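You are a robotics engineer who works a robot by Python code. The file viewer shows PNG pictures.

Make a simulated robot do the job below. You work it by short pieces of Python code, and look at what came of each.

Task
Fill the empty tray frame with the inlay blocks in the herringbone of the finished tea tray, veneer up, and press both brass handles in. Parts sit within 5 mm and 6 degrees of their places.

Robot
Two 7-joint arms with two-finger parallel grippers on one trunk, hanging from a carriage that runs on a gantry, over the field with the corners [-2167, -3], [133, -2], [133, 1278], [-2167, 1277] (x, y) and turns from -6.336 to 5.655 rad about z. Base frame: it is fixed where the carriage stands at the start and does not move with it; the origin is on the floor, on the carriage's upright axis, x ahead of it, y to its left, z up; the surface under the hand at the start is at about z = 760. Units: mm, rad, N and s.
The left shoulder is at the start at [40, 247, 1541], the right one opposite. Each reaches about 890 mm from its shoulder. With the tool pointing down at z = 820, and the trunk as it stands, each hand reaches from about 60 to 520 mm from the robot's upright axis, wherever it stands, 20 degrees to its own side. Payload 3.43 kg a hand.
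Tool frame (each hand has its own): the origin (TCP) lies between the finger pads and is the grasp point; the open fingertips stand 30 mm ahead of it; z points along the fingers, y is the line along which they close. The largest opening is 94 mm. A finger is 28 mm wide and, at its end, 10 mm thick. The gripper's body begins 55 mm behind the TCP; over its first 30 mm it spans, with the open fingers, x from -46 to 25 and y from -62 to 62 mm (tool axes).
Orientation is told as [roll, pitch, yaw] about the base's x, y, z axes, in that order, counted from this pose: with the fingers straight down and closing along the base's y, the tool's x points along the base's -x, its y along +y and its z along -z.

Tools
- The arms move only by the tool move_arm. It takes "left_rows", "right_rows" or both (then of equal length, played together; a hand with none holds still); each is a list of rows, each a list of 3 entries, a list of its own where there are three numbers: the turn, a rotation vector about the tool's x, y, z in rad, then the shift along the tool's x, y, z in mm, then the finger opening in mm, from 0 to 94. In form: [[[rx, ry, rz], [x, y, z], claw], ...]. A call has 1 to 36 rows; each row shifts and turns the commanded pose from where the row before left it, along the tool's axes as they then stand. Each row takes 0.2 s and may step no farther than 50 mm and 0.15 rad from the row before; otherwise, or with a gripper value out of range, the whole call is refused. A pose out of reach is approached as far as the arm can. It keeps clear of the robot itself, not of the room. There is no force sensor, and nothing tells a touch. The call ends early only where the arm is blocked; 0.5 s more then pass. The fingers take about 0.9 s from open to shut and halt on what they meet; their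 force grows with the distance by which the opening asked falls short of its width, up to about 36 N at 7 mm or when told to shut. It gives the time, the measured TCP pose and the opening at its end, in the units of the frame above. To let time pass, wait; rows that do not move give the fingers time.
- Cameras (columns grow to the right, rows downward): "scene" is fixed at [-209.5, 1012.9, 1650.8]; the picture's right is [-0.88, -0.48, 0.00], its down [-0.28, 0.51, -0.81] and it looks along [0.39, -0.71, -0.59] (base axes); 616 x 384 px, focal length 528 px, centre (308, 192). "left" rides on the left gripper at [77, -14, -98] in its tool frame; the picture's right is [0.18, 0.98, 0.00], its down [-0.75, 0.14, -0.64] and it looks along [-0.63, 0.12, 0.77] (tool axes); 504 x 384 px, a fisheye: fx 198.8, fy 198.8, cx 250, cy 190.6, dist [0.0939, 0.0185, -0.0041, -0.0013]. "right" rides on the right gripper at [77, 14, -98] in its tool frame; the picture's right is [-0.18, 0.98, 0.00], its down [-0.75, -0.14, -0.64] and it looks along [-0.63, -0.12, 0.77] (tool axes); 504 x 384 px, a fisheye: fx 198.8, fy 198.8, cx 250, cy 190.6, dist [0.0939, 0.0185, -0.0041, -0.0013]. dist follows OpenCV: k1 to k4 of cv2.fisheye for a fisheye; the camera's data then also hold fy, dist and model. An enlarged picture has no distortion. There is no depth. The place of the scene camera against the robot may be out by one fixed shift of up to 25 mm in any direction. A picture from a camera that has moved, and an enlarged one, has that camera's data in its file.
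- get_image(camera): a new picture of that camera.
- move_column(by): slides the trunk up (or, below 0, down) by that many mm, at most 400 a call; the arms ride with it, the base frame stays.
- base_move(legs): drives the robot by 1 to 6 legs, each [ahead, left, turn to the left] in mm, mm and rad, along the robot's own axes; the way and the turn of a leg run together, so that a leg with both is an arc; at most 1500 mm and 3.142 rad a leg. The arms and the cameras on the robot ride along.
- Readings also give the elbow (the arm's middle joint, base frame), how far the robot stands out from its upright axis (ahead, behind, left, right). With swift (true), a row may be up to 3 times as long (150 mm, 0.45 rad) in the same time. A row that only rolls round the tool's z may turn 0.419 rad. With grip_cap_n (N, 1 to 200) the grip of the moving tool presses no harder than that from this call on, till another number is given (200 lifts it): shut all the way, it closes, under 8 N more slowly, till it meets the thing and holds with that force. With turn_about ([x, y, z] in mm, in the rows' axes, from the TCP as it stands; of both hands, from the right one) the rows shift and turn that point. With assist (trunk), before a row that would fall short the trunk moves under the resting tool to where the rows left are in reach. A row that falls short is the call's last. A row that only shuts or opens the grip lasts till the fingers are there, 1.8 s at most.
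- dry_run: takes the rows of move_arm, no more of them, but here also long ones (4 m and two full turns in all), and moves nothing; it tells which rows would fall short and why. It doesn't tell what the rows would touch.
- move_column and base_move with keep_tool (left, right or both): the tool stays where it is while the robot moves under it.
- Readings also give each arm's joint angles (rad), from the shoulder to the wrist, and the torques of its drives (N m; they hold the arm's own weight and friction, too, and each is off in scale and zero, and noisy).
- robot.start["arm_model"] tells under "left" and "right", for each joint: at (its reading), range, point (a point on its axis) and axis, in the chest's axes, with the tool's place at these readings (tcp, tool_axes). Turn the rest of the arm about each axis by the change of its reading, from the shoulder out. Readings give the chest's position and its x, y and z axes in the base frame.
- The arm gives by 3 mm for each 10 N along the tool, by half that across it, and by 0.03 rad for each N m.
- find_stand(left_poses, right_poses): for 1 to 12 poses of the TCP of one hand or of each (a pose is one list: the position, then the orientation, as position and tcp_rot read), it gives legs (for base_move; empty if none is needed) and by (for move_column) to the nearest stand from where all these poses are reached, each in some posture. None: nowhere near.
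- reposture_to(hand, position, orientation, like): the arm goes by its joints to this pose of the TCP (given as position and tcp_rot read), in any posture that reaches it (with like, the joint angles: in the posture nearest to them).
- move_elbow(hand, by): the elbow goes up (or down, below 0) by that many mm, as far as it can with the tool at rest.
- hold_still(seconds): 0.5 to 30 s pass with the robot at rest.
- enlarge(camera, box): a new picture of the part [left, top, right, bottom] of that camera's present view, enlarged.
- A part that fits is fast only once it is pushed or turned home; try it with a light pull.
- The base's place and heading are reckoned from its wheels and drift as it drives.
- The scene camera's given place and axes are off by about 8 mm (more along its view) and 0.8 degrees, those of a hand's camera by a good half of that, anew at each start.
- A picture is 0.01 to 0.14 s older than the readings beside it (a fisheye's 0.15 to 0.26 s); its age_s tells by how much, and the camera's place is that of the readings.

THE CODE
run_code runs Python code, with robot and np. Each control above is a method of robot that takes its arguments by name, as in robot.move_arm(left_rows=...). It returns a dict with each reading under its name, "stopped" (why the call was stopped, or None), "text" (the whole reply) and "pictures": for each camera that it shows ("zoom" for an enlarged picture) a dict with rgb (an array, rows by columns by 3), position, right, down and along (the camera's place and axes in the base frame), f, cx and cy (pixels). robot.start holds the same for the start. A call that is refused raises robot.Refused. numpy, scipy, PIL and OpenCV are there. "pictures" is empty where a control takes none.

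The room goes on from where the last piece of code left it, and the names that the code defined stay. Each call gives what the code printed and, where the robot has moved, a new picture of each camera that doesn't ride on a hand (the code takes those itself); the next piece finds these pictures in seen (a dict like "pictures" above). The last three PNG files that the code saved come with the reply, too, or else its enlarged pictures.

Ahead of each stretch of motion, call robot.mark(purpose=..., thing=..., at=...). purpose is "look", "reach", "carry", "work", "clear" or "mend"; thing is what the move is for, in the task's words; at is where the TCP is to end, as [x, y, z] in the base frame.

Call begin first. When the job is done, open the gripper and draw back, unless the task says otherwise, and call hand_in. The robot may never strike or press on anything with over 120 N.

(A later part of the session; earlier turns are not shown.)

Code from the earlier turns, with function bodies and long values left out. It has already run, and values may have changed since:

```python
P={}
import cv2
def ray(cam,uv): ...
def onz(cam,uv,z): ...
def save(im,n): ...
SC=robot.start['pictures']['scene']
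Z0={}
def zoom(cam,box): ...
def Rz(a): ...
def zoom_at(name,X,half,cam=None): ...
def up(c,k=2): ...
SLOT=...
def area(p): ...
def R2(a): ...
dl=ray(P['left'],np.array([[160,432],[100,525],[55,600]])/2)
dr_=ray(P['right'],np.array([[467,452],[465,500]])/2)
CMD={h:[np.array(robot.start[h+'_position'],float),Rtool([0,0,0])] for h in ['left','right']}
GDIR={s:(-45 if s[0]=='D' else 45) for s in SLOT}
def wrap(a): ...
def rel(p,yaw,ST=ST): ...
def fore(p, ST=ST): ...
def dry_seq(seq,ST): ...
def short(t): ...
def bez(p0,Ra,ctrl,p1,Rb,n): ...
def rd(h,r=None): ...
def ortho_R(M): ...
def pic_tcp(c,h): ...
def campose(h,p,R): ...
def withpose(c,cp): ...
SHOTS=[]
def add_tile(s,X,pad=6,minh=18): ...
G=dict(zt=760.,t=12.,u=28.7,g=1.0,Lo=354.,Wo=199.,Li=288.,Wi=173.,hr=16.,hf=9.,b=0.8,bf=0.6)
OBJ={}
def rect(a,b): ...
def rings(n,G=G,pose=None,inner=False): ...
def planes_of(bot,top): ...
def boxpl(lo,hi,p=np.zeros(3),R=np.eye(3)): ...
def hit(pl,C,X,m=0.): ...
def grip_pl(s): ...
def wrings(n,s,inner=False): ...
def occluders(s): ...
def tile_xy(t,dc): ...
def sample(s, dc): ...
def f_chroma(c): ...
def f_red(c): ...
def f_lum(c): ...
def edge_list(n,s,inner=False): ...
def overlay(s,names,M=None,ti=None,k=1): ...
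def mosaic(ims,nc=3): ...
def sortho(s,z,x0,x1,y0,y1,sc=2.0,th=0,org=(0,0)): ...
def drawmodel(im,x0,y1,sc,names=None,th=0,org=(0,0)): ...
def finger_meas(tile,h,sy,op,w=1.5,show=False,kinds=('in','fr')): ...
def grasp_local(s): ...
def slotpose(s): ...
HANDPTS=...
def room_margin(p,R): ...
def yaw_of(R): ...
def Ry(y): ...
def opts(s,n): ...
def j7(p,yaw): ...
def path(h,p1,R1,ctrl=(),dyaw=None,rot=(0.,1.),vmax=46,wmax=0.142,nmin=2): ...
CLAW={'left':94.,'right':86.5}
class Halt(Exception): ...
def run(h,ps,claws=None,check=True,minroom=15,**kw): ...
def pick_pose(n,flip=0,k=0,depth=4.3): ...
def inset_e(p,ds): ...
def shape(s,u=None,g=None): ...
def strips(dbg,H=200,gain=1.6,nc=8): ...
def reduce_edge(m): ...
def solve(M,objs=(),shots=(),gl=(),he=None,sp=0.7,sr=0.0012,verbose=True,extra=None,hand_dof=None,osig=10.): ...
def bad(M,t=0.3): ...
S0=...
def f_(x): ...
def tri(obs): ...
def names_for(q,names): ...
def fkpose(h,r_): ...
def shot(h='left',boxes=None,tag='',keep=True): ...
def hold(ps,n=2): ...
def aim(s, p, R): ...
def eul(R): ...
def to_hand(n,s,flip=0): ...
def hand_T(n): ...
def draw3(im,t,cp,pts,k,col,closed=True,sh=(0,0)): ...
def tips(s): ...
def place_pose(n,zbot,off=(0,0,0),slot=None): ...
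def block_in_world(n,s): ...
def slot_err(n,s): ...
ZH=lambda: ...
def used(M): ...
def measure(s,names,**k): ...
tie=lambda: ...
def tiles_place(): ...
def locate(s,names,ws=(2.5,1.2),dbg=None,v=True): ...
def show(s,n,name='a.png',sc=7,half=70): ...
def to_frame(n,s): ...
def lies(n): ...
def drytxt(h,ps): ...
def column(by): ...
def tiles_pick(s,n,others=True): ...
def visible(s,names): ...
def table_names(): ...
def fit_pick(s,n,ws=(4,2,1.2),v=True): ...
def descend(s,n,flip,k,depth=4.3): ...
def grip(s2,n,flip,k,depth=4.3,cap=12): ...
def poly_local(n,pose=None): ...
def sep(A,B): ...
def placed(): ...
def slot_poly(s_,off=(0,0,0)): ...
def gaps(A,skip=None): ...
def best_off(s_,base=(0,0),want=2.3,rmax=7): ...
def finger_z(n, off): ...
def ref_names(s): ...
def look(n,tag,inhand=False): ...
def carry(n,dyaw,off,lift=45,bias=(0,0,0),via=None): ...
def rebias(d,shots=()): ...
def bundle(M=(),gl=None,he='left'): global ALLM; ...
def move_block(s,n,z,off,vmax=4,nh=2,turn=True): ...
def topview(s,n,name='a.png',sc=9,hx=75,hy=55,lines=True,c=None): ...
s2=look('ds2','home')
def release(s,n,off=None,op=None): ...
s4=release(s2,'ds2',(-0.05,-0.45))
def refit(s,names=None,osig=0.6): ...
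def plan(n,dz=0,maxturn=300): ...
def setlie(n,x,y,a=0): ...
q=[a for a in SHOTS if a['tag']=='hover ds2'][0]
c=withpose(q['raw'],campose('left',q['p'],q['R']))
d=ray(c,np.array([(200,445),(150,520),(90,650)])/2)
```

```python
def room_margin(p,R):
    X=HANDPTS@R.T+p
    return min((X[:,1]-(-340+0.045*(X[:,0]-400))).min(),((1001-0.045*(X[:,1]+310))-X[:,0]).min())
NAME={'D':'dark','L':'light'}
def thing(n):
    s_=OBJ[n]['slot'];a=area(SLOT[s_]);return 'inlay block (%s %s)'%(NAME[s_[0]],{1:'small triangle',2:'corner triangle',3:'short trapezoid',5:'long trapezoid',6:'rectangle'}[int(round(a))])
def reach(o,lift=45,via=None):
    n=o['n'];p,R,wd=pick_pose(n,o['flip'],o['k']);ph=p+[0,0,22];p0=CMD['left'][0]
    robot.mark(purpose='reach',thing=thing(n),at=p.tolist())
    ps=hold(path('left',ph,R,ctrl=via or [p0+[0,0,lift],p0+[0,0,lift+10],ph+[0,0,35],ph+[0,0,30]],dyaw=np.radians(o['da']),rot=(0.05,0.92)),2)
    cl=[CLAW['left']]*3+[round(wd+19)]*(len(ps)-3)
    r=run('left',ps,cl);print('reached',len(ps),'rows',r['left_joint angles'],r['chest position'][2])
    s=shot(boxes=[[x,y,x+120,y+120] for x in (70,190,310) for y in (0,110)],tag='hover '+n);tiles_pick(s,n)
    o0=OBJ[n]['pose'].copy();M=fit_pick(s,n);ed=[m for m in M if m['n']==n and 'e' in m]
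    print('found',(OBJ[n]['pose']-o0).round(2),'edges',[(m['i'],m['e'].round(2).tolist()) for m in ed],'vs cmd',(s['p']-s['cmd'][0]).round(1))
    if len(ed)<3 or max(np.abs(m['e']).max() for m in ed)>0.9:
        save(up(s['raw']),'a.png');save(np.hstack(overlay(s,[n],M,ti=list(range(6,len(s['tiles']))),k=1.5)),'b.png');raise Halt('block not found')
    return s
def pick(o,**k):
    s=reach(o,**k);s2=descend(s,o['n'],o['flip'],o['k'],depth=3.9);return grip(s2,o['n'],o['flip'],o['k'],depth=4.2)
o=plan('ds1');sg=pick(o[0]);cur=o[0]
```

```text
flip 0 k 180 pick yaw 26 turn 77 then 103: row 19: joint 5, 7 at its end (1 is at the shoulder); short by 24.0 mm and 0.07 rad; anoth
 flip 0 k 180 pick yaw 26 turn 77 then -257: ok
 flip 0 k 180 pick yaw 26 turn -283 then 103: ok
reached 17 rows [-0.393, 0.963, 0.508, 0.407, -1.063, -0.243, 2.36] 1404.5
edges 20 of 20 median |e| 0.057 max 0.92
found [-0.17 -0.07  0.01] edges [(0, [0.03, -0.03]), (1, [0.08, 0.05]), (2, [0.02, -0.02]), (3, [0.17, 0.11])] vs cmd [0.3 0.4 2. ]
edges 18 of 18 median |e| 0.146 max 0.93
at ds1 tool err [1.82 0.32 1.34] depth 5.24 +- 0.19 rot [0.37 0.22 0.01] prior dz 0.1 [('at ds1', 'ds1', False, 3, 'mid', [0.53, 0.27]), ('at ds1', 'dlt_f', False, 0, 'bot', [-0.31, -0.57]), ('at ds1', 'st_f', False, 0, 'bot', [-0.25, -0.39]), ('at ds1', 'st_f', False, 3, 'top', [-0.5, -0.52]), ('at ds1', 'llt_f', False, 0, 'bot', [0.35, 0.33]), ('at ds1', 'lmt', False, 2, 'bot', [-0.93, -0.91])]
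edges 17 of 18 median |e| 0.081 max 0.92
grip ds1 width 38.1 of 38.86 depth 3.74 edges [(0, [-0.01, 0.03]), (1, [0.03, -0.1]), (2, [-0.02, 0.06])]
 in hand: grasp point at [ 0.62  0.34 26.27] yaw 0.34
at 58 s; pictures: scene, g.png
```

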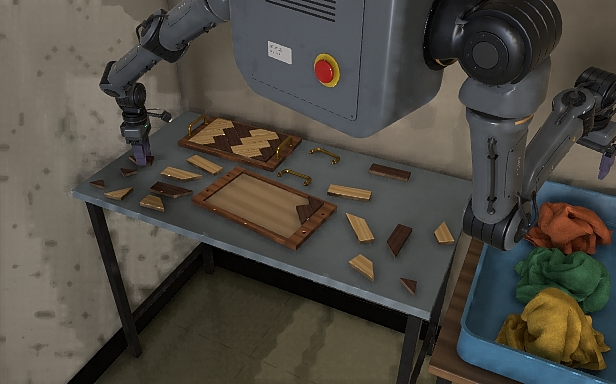

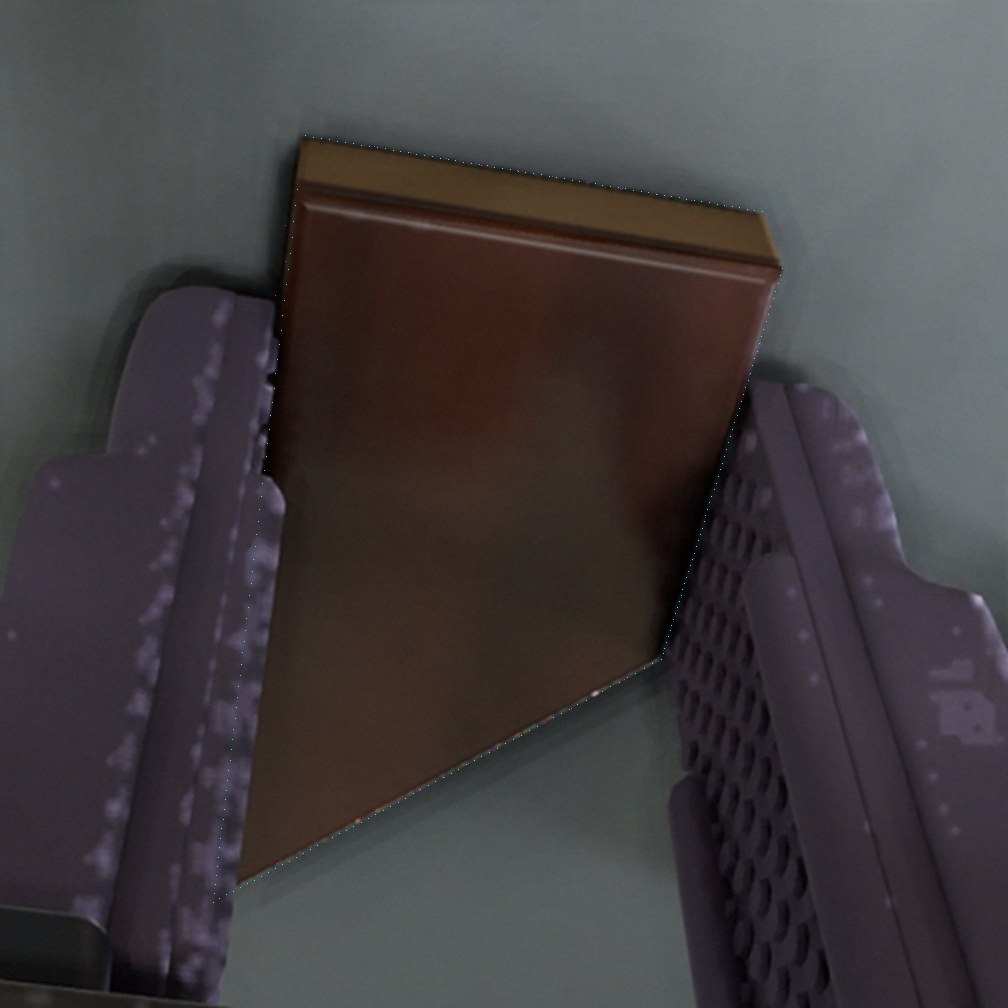

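```python
def descend(s,n,flip,k,depth=4.3):
    p,R,wd=pick_pose(n,flip,k,depth);e=s['p']-s['cmd'][0];pc=p-0.5*e;Rc=Rz(wrap(yaw_of(R)-yaw_of(s['R'])))@s['cmd'][1]
    ps=hold(path('left',pc,Rc,ctrl=[pc+[0,0,12]],vmax=11),2);run('left',ps)
    s2=shot(boxes=[[x,y,x+120,y+120] for x in (70,310) for y in (0,110)],tag='at '+n);tiles_pick(s2,n);M=fit_pick(s2,n,(2.5,1.2),v=False)
    p,R,wd=pick_pose(n,flip,k,depth)
    print('at',n,'tool err',(s2['R'].T@(s2['p']-p)).round(2),'depth',round(G['zt']+G['t']+30-s2['p'][2],2),'+-',s2['sd'][2].round(2),'prior dz',round(s2['p0'][2]-s2['p'][2],2))
    return s2
def pick(o,**k):
    s=reach(o,**k);s2=descend(s,o['n'],o['flip'],o['k'],depth=4.2);return grip(s2,o['n'],o['flip'],o['k'],depth=4.2)
def bring(o,home,want=2.3,**k):
    n=o['n'];off,c=best_off(OBJ[n]['slot'],home,want);print('offset',off.round(2),'clearance',c,'gaps at home',gaps(slot_poly(OBJ[n]['slot'],np.r_[home,0])))
    s=carry(n,o['db'],off,**k);return s,off,c
def lower(s,n,off,home):
    z=max(finger_z(n,np.r_[home,0]),finger_z(n,off));move_block(s,n,z+0.2,off);s1=look(n,'down');return s1,z
home=(-0.1,-0.7)
s,off,c=bring(cur,home)
s1,z=lower(s,'ds1',off,home);show(s1,'ds1')
```

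```text
offset [ 1.88 -0.96  0.  ] clearance 2.3 gaps at home {'W': 0.42, 'N': 2.04, 'D3': 1.25}
carried 39 rows; width 38.1 [-0.623, 0.735, -0.433, 2.1, -0.606, -1.124, -0.833]
hover err [ 2.54 -2.16 17.55] rot [ 0.05  0.01 -0.21] gaps {'W': 3.02, 'N': 3.43, 'D3': 2.11} | edges 7 sd [0.18 0.1  0.1 ] vs readings [-0.1 -0.2  0.3] vs cmd [ 0.5 -1.3  2.5] []
down err [ 1.62 -0.07  4.84] rot [ 0.    0.06 -0.23] gaps {'W': 2.1, 'N': 1.33, 'D3': 2.93} | edges 7 sd [0.2  0.11 0.09] vs readings [ 0.5 -0.2  0.5] vs cmd [ 0.4 -0.4  2.5] []
at 68 s; pictures: scene, a.png
```

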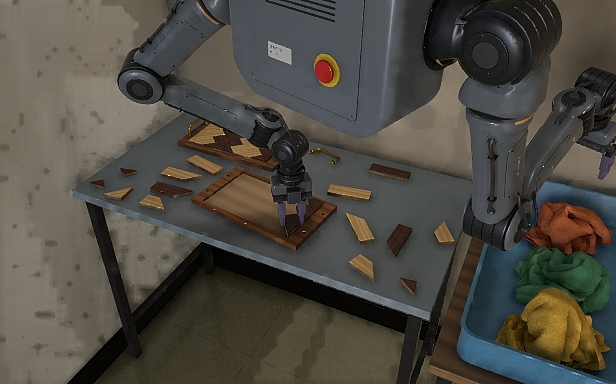

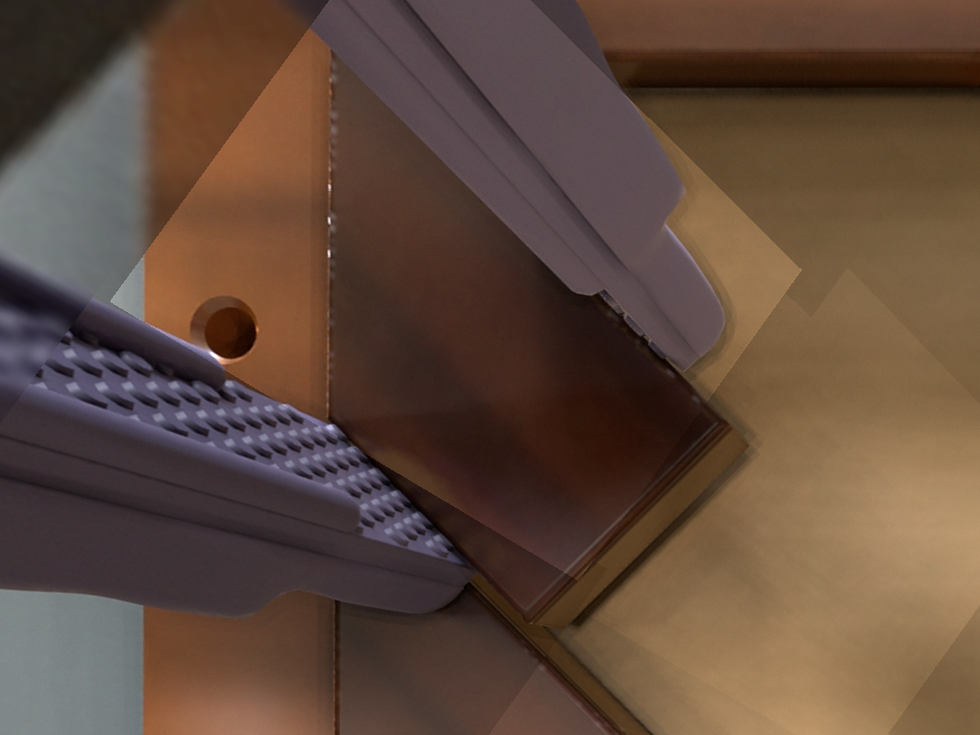

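```python
def finish(s1,n,z,home):
    rebias(0.7*(s1['p']-s1['cmd'][0]),[s1])
    move_block(s1,n,z,np.r_[home,0]);s2=look(n,'home');e,a=slot_err(n,s2)
    if np.abs(e[:2]-home).max()>1.2 or abs(e[2]-(z-G['zt']-G['hf']))>0.9: show(s2,n);raise Halt('not home')
    s4=release(s2,n,home);refit(s4);topview(s4,n);return s4
s4=finish(s1,'ds1',z,home)
o=plan('t1')
```

```text
home err [ 1.21 -0.14  4.86] rot [-0.03 -0.17 -0.17] gaps {'W': 1.7, 'N': 1.42, 'D3': 2.59} | edges 7 sd [0.19 0.11 0.09] vs readings [ 0.5 -0.3  0.9] vs cmd [1.3 0.3 1. ] []
Traceback (most recent call last):
  File "code62", line 7, in <module>
    s4=finish(s1,'ds1',z,home)
  File "code62", line 5, in finish
    if np.abs(e[:2]-home).max()>1.2 or abs(e[2]-(z-G['zt']-G['hf']))>0.9: show(s2,n);raise Halt('not home')
                                                                                     ^^^^^^^^^^^^^^^^^^^^^^
Halt: not home
at 69 s; pictures: scene, a.png
```

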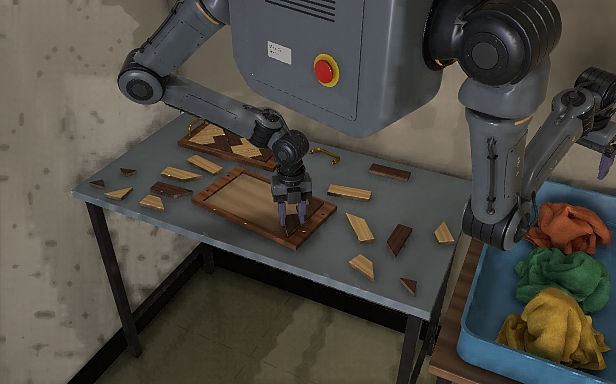

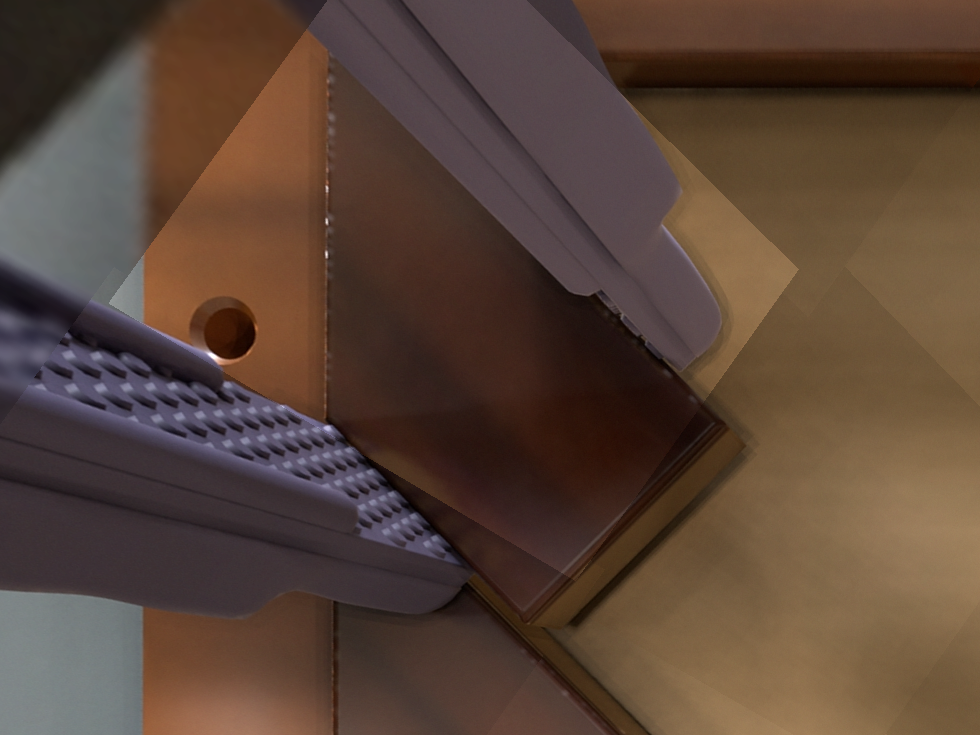

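```python
def finish(s1,n,z,home,tol=0.75,nmax=3,reb=True):
    if reb: rebias(0.7*(s1['p']-s1['cmd'][0]),[s1])
    s2=s1
    for it in range(nmax):
        move_block(s2,n,z,np.r_[home,0],turn=(it==0));s2=look(n,'home');e,a=slot_err(n,s2)
        if np.linalg.norm(e[:2]-home)<tol and abs(e[2]-(z-G['zt']-G['hf']))<0.9: break
    else: show(s2,n);globals()['s2']=s2;raise Halt('not home')
    s4=release(s2,n,home);refit(s4);topview(s4,n);return s4
s2=SHOTS[-1]
s4=finish(s2,'ds1',z,home,nmax=2,reb=False)
o=plan('t1')
```

```text
home err [ 1.19 -0.15  4.88] rot [-0.03 -0.23 -0.17] gaps {'W': 1.68, 'N': 1.43, 'D3': 2.57} | edges 7 sd [0.19 0.11 0.09] vs readings [ 0.6 -0.1  1. ] vs cmd [2.6 0.8 1.2] []
home err [-0.87 -0.89  4.96] rot [-0.02 -0.26 -0.23] gaps {'W': -0.39, 'N': 2.15, 'D3': 0.57} | edges 7 sd [0.19 0.11 0.09] vs readings [0.3 0.5 1.1] vs cmd [1.8 0.7 1.5] []
Traceback (most recent call last):
  File "code63", line 11, in <module>
    s4=finish(s2,'ds1',z,home,nmax=2,reb=False)
  File "code63", line 8, in finish
    else: show(s2,n);globals()['s2']=s2;raise Halt('not home')
                                        ^^^^^^^^^^^^^^^^^^^^^^
Halt: not home
at 71 s; pictures: scene, a.png
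```

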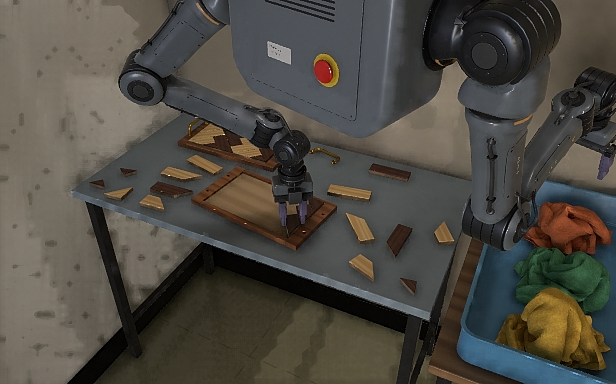

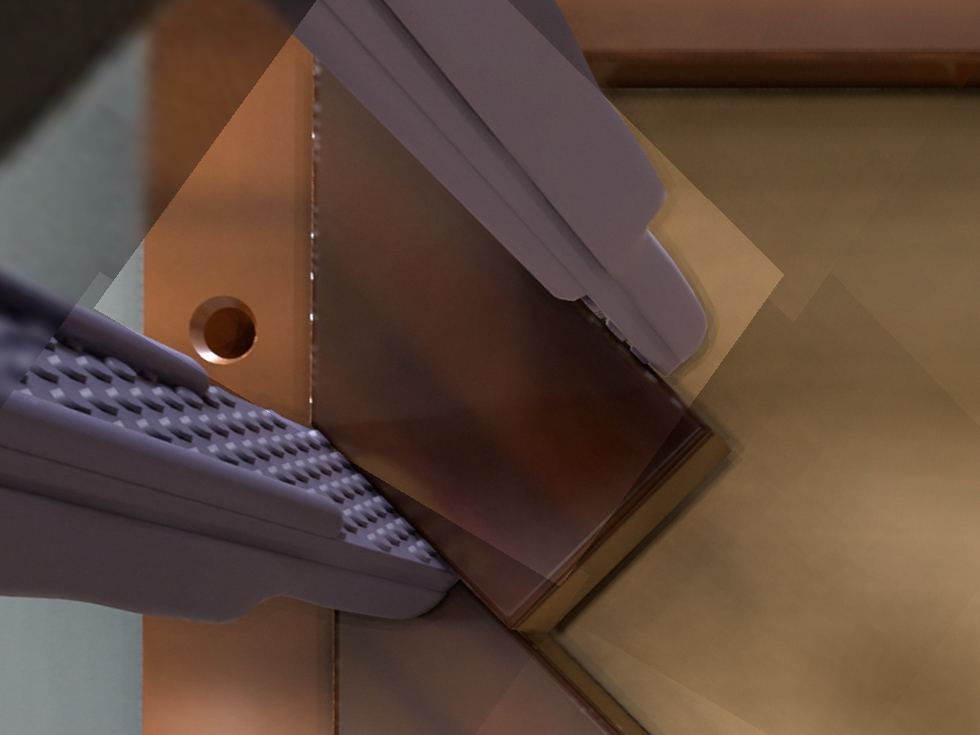

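```python
s4=release(s2,'ds1');refit(s4);topview(s4,'ds1')
print(bad(s4['M'],0.25))
save(up(zoom_at('scene',np.r_[slotpose('D3')[:2],775],35,SC)),'b.png')
o=plan('t1')
```

```text
released; predicted [-0.87 -0.89 -0.23] hand moved [-0.99 -0.43 -0.13] of [0. 0.]
lie {'D4': ([-0.76, -1.14, 0.18], 3), 'D3': ([-0.54, -2.66, -0.33], 3), 'D2': ([-0.76, -0.09, -0.11], 4)}
[('rel D2', 'frame', False, 2, 'mid', [-0.05, -0.31])]
 flip 0 k 180 pick yaw 146 turn 17 then 28: ok
 flip 0 k 0 pick yaw -34 turn -163 then 28: ok
at 71 s; pictures: scene, a.png, b.png
```

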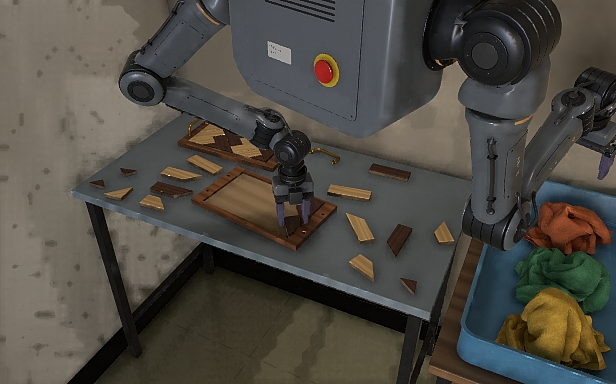

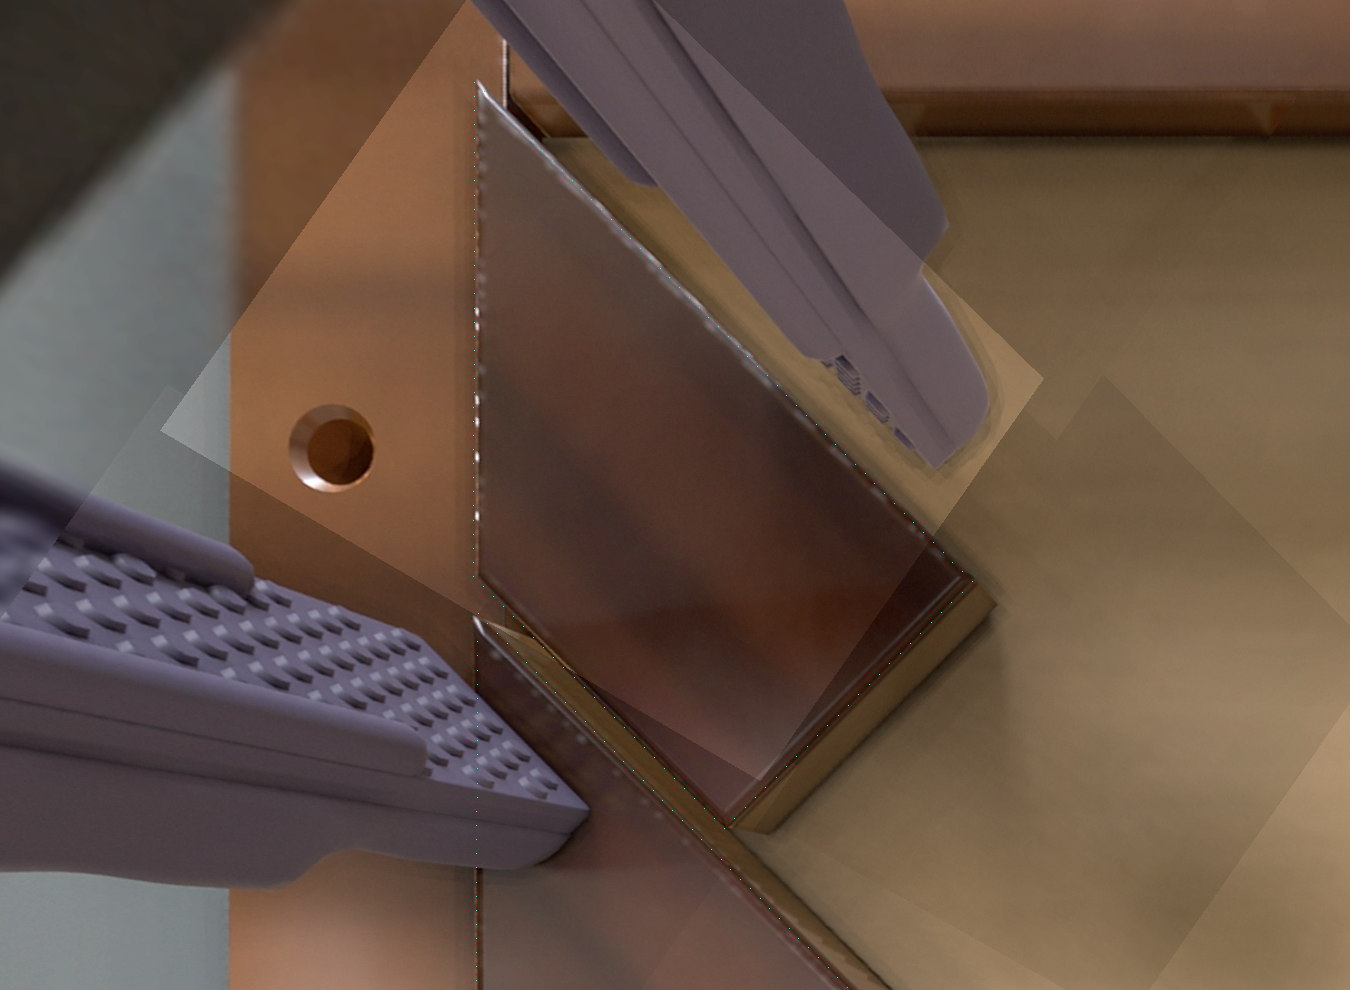

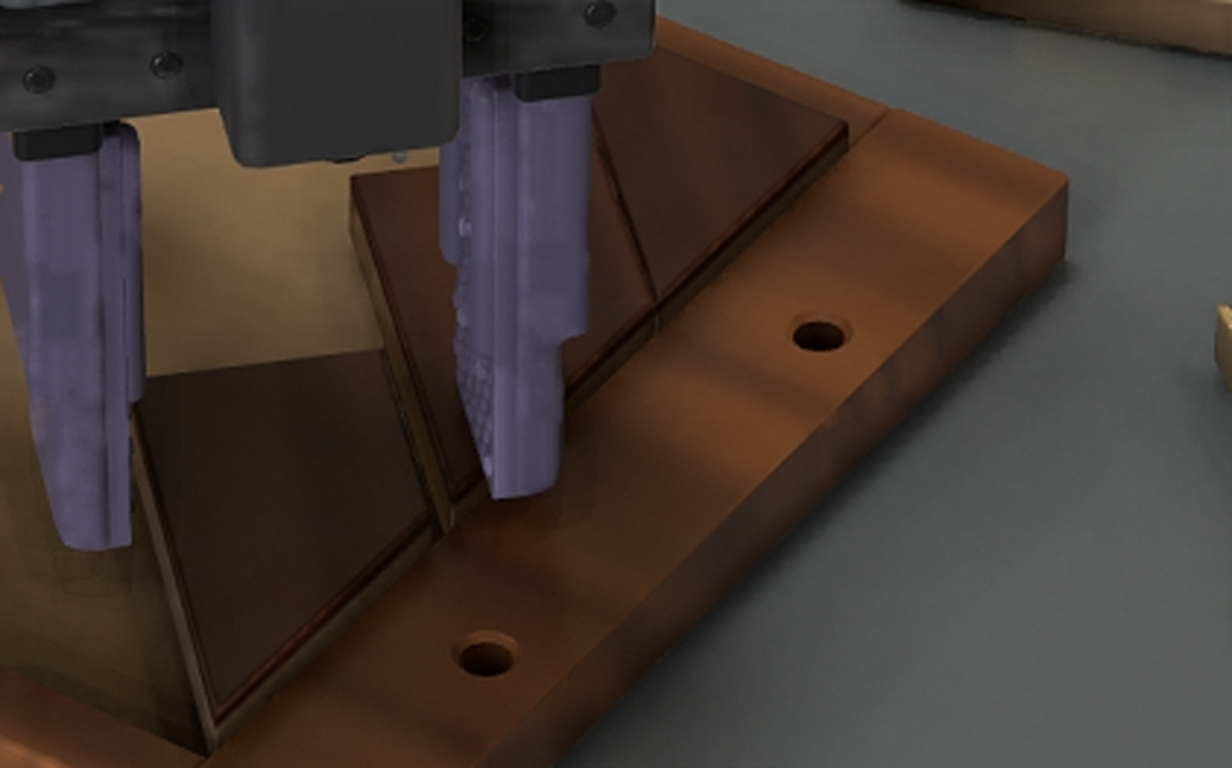

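```python
zs=zoom_at('scene',s4['p']+[-15,-10,-30],20,SC)
im=np.clip(up(zs)*1.7,0,255).astype(np.uint8);im0=im.copy();cp=(S0['p'],S0['R'])
for n in placed(): draw3(im,zs,cp,rings(n)['top'],2,(0,255,255))
for q in tips(s4): print(draw3(im,zs,cp,q,2,(255,255,0),False).round(),q[1:3,2].round(2))
print('block top',G['zt']+G['hf']+G['t'],zs['f'])
save(im,'a.png');save(im0,'b.png')
for q in SHOTS[-6:]: print(q['tag'],q['p'].round(2),q['cmd'][0].round(2),np.round(q['ps'],1)[:,2],q['rd']['left_joint torques'])
```

```text
[[-169.   47.]
 [-164.  232.]
 [-109.  445.]
 [-114.  258.]] [782.8  782.53]
[[454. -29.]
 [454. 156.]
 [518. 366.]
 [519. 180.]] [782.94 782.66]
block top 781.6309593391808 8102.6
hover D2 [320.39  96.31 825.44] [319.87  97.59 822.89] [824.3 825.6 825.5] [-1.12, 5.48, 4.75, 4.1, 0.07, 0.03, 0.02]
down D2 [319.69  98.49 812.73] [319.58  98.6  811.97] [811.9 812.  812.9] [-1.46, 5.83, 4.47, 3.58, 0.23, 0.15, 0.02]
home D2 [319.17  98.48 812.77] [317.83  98.14 811.8 ] [812.  811.2 812.4] [-0.41, 3.84, 4.12, 3.67, 0.12, 0.87, 0.02]
home D2 [319.12  98.48 812.79] [316.48  97.7  811.59] [812.  811.3 812. ] [0.0, 3.35, 4.5, 3.96, 0.37, 1.46, -0.07]
home D2 [316.99  97.93 812.87] [315.15  97.27 811.37] [811.3 812.  812. ] [-0.36, 3.14, 3.53, 3.91, 0.42, 1.62, -0.04]
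rel D2 [315.99  97.49 812.73] [315.15  97.27 811.37] [812.8 811.5 811.9] [0.45, 4.09, 3.68, 3.45, 0.33, 1.22, -0.11]
at 71 s; pictures: a.png, b.png
```

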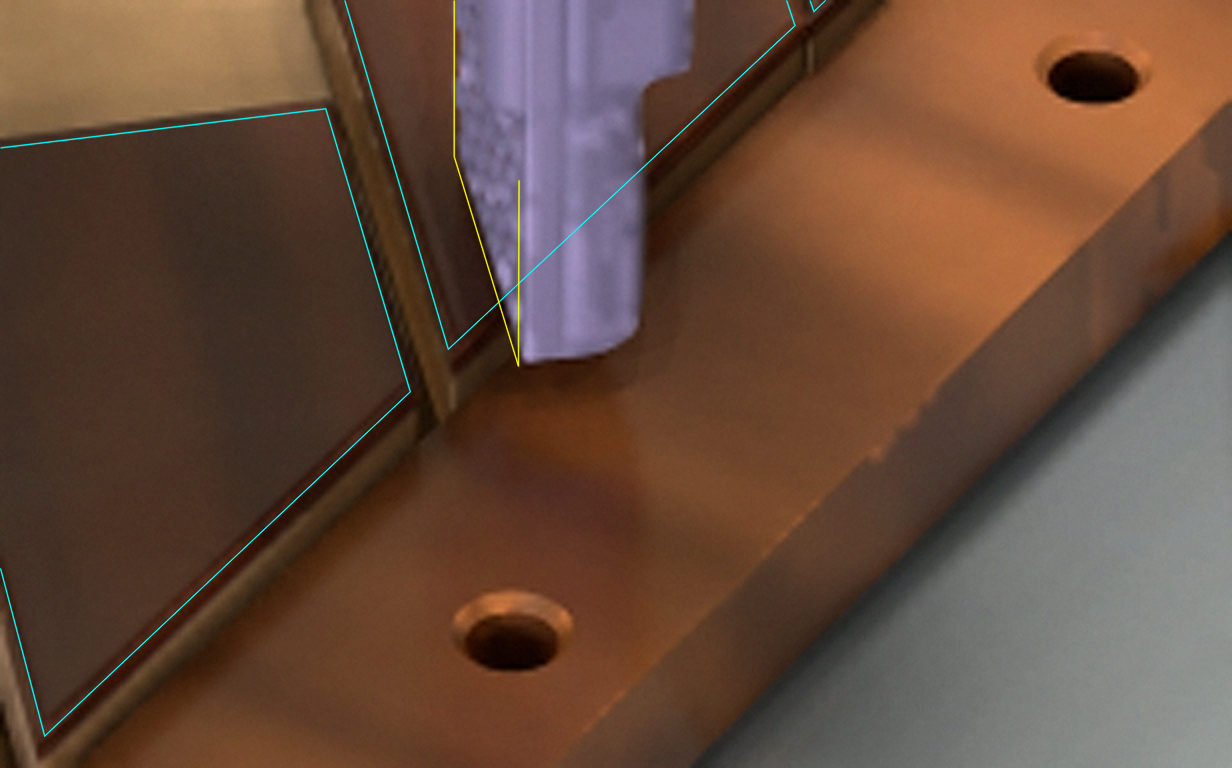

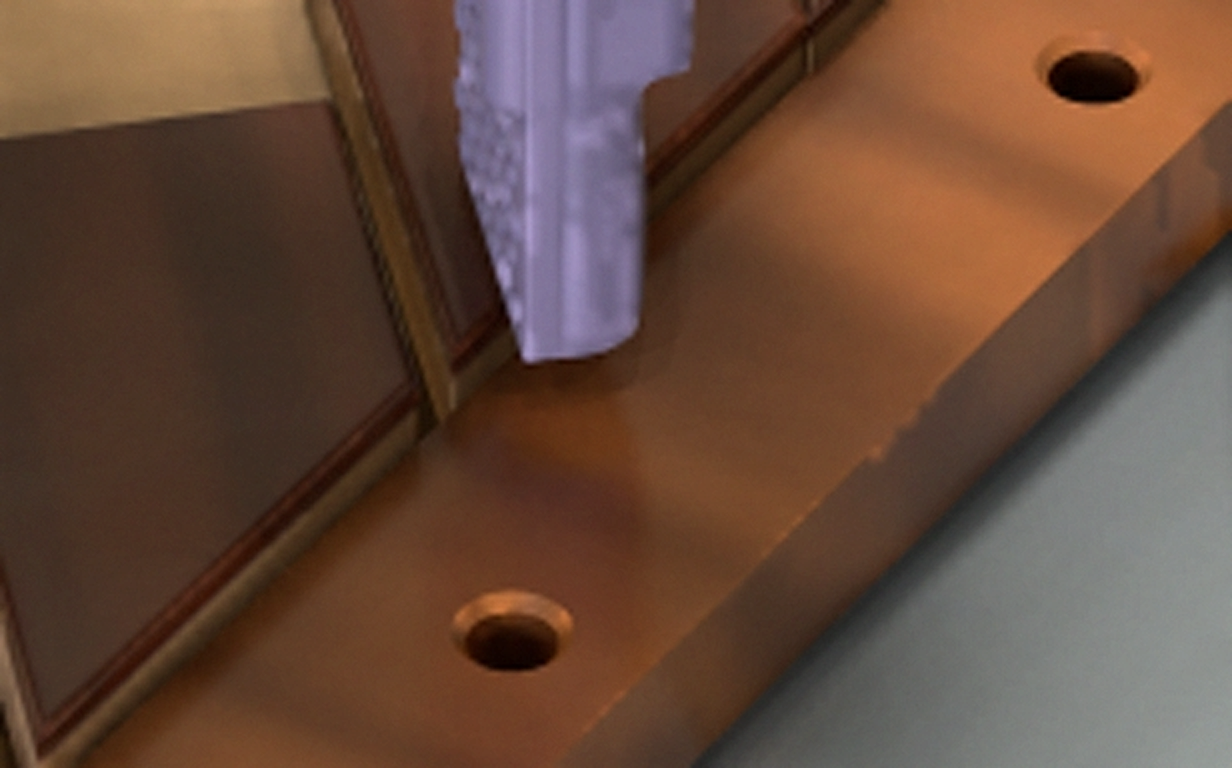

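```python
def frame_shift():
    zn=zoom('scene',[185,142,355,252]);a=cv2.cvtColor(Z0['frame_s']['rgb'],cv2.COLOR_RGB2GRAY).astype(np.float32);b=cv2.cvtColor(zn['rgb'],cv2.COLOR_RGB2GRAY).astype(np.float32);out=[]
    for nm,(u,v) in dict(NE=(45,205),SE=(195,95),SW=(530,228),NW=(398,362),hNE=(89,170),hSE=(163,118),model=(310,92)).items():
        A=a[v-16:v+16,u-18:u+18];B=b[v-21:min(v+21,384),u-23:u+23];r=cv2.matchTemplate(B,A,cv2.TM_CCOEFF_NORMED);r=cv2.resize(r,None,fx=10,fy=10,interpolation=cv2.INTER_CUBIC);_,mx,_,loc=cv2.minMaxLoc(r)
        if mx>0.85: out.append((nm,round((loc[0]-54.5)/10*0.68,2),round((loc[1]-54.5)/10*1.05,2),round(mx,2)))
    print('frame shift mm (right, toward camera)',out);return zn
zn=frame_shift();save(up(zn),'a.png')
dbg=[];M=measure(s4,ref_names(s4),w=1.5,dbg=dbg);save(strips(dbg,200,2),'b.png')
```

```text
frame shift mm (right, toward camera) [('NE', -0.03, -0.05, 0.98), ('SE', 0.1, -0.05, 0.99), ('SW', 0.03, 0.05, 0.98), ('hNE', 0.03, 0.05, 0.99), ('hSE', 0.03, -0.05, 0.99), ('model', -0.03, 0.05, 0.99)]
at 71 s; pictures: a.png, b.png
```

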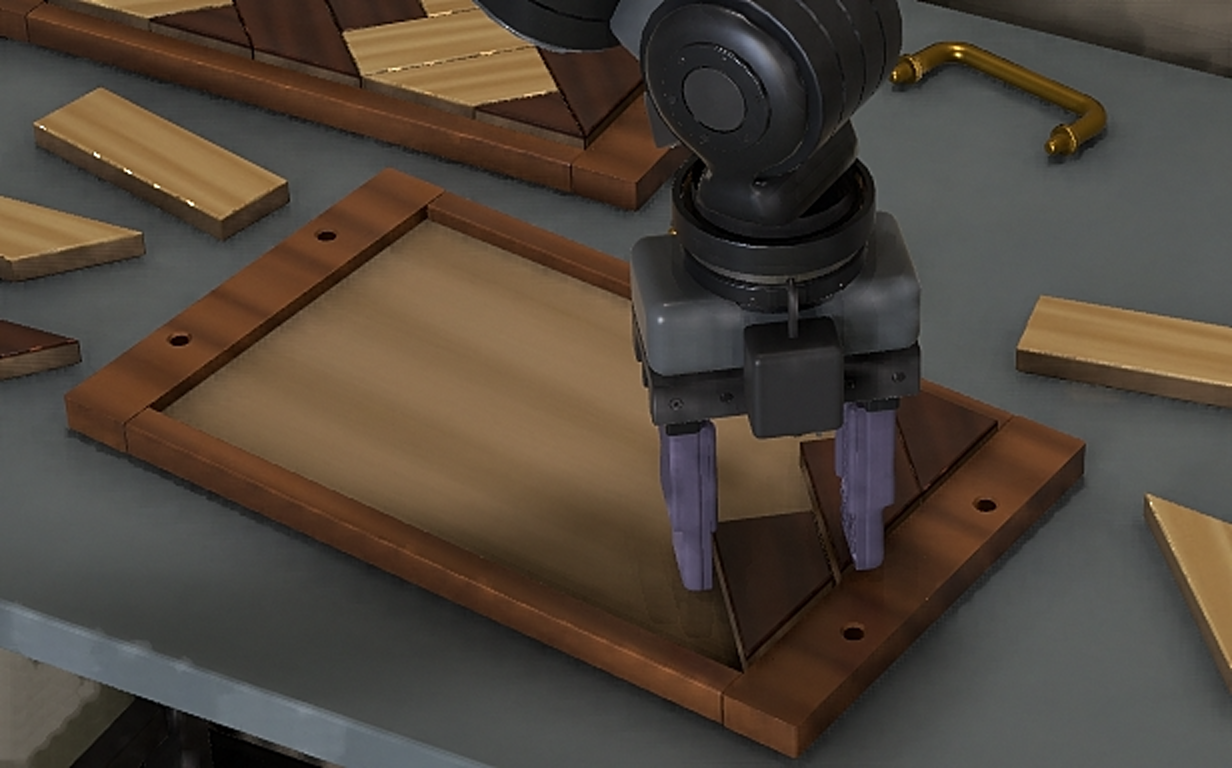

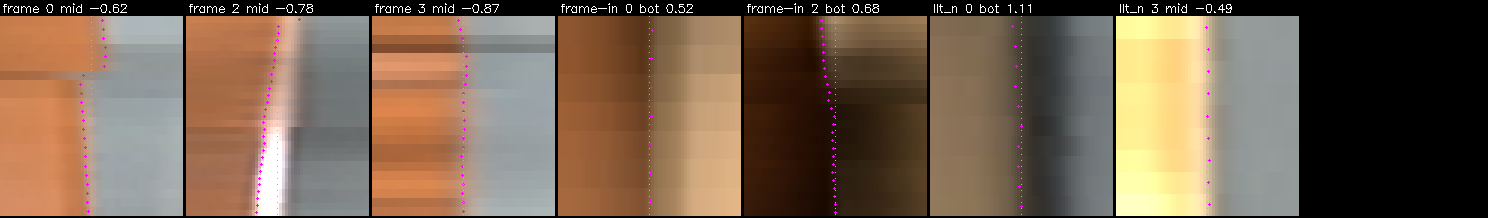

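```python
MARG=1.9
def finger_z(n,off):
    p,R=place_pose(n,G['zt']+G['hf'],off);f=OBJ['frame']['pose'];depth=30-hand_T(n)[0][2];w=grasp_local(OBJ[n]['slot'])[1]/2;over=False
    for sy in (-1,1):
        q=np.array([[x,sy*y,30] for x,y in((-16,w),(16,w),(16,w+18),(-16,w+18))])@R.T+p;q=(q[:,:2]-f[:2])@R2(f[2])
        if area(q)<0:q=q[::-1]
        over|=any(sep(q,poly_local(m))<2 for m in placed())
    return G['zt']+G['hf']+(depth+MARG if over else max(1.2,depth-(G['t']+G['hf']-G['hr'])+MARG))
_look=look
def look(n,tag):
    s=_look(n,tag);s['tq']=np.array(s['rd']['left_joint torques'][4:]);print('     wrist torques',s['tq']);return s
DEPTH=3.7
def pick(o,**k):
    s=reach(o,**k);s2=descend(s,o['n'],o['flip'],o['k'],depth=DEPTH);return grip(s2,o['n'],o['flip'],o['k'],depth=DEPTH)
rebias(np.array([0,0,-0.8]))
cur=o[0];sg=pick(cur)
```

```text
reached 13 rows [0.012, 0.028, -1.183, 1.527, -0.344, -1.506, -0.368] 1403.9
edges 13 of 14 median |e| 0.048 max 0.42
found [ 0.06  2.12 -0.  ] edges [(0, [0.02, -0.02]), (1, [-0.05, 0.05])] vs cmd [-0.7  1.7  0.6]
Traceback (most recent call last):
  File "code67", line 17, in <module>
    cur=o[0];sg=pick(cur)
                ~~~~^^^^^
  File "code67", line 15, in pick
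    s=reach(o,**k);s2=descend(s,o['n'],o['flip'],o['k'],depth=DEPTH);return grip(s2,o['n'],o['flip'],o['k'],depth=DEPTH)
  File "code60", line 18, in reach
    save(up(s['raw']),'a.png');save(np.hstack(overlay(s,[n],M,ti=list(range(6,len(s['tiles']))),k=1.5)),'b.png');raise Halt('block not found')
                                                                                                                 ^^^^^^^^^^^^^^^^^^^^^^^^^^^^^
Halt: block not found
at 74 s; pictures: scene, a.png, b.png
```

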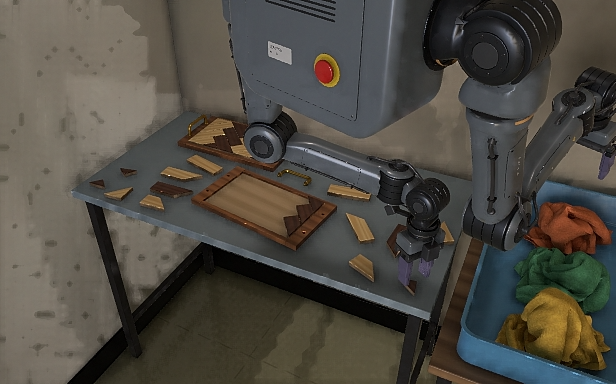

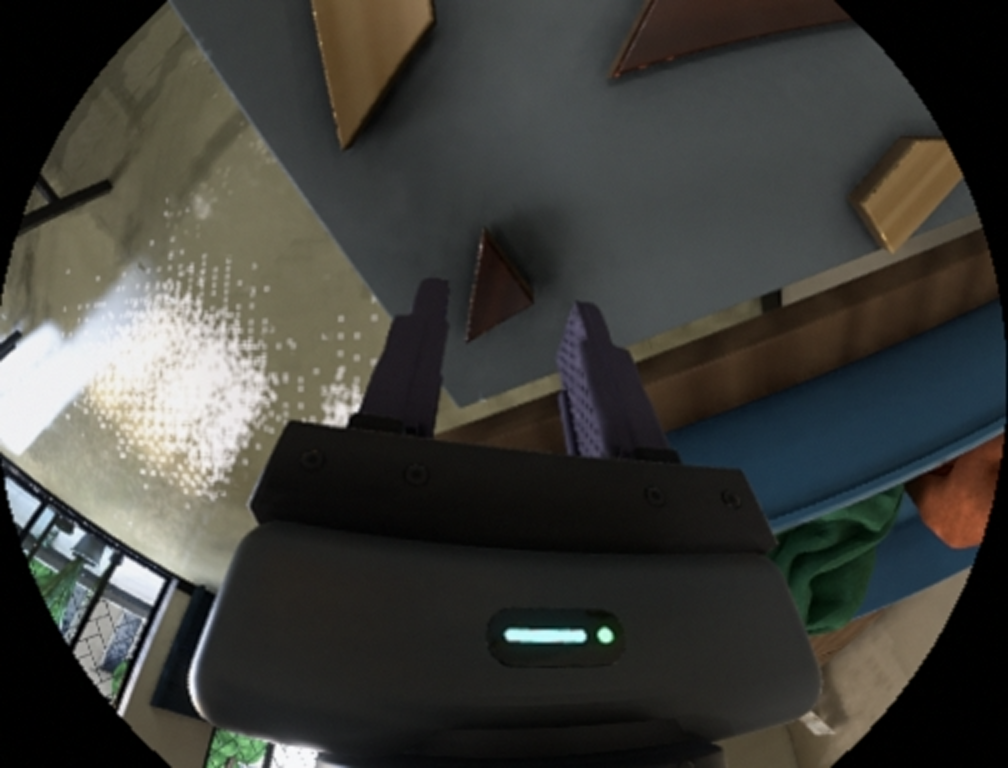

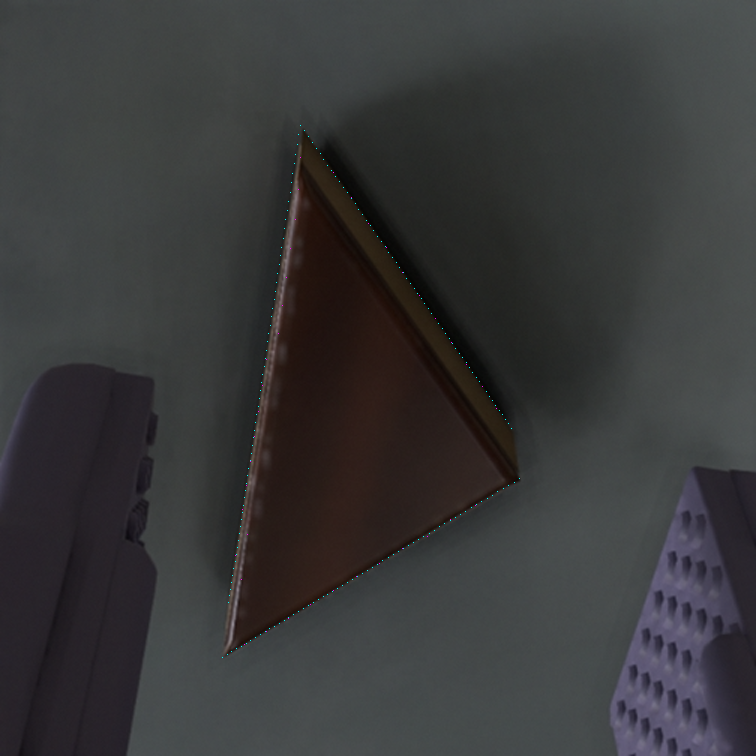

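```python
s=SHOTS[-1]
def reach(o,lift=45,via=None):
    n=o['n'];p,R,wd=pick_pose(n,o['flip'],o['k']);ph=p+[0,0,22];p0=CMD['left'][0]
    robot.mark(purpose='reach',thing=thing(n),at=p.tolist())
    ps=hold(path('left',ph,R,ctrl=via or [p0+[0,0,lift],p0+[0,0,lift+10],ph+[0,0,35],ph+[0,0,30]],dyaw=np.radians(o['da']),rot=(0.05,0.92)),2)
    cl=[CLAW['left']]*3+[round(wd+19)]*(len(ps)-3)
    r=run('left',ps,cl);print('reached',len(ps),'rows',r['left_joint angles'],r['chest position'][2])
    s=shot(boxes=[[x,y,x+120,y+120] for x in (70,190,310) for y in (0,110)],tag='hover '+n);tiles_pick(s,n)
    o0=OBJ[n]['pose'].copy();M=fit_pick(s,n);ed=[m for m in M if m['n']==n and 'e' in m]
    print('found',(OBJ[n]['pose']-o0).round(2),'edges',[(m['i'],m['e'].round(2).tolist()) for m in ed],'vs cmd',(s['p']-s['cmd'][0]).round(1))
    if len([m for m in M if m['n']==n])<3 or len(ed)<len(SLOT[OBJ[n]['slot']])-1 or max(np.abs(m['e']).max() for m in ed)>0.9:
        save(up(s['raw']),'a.png');save(np.hstack(overlay(s,[n],M,ti=list(range(6,len(s['tiles']))),k=1.5)),'b.png');raise Halt('block not found')
    return s
s2=descend(s,'t1',cur['flip'],cur['k'],depth=DEPTH);sg=grip(s2,'t1',cur['flip'],cur['k'],depth=DEPTH)
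```

```text
at t1 tool err [-1.22 -0.17 -0.43] depth 3.27 +- 0.17 prior dz -0.29
edges 11 of 11 median |e| 0.169 max 0.54
grip t1 width 26.2 of 27.13 depth 3.26 edges [(0, [0.02, -0.28]), (1, [0.01, -0.42]), (2, [-0.3, -0.54])]
 in hand: grasp point at [ 0.53  0.13 26.74] yaw -1.3
at 77 s; pictures: scene, g.png
```

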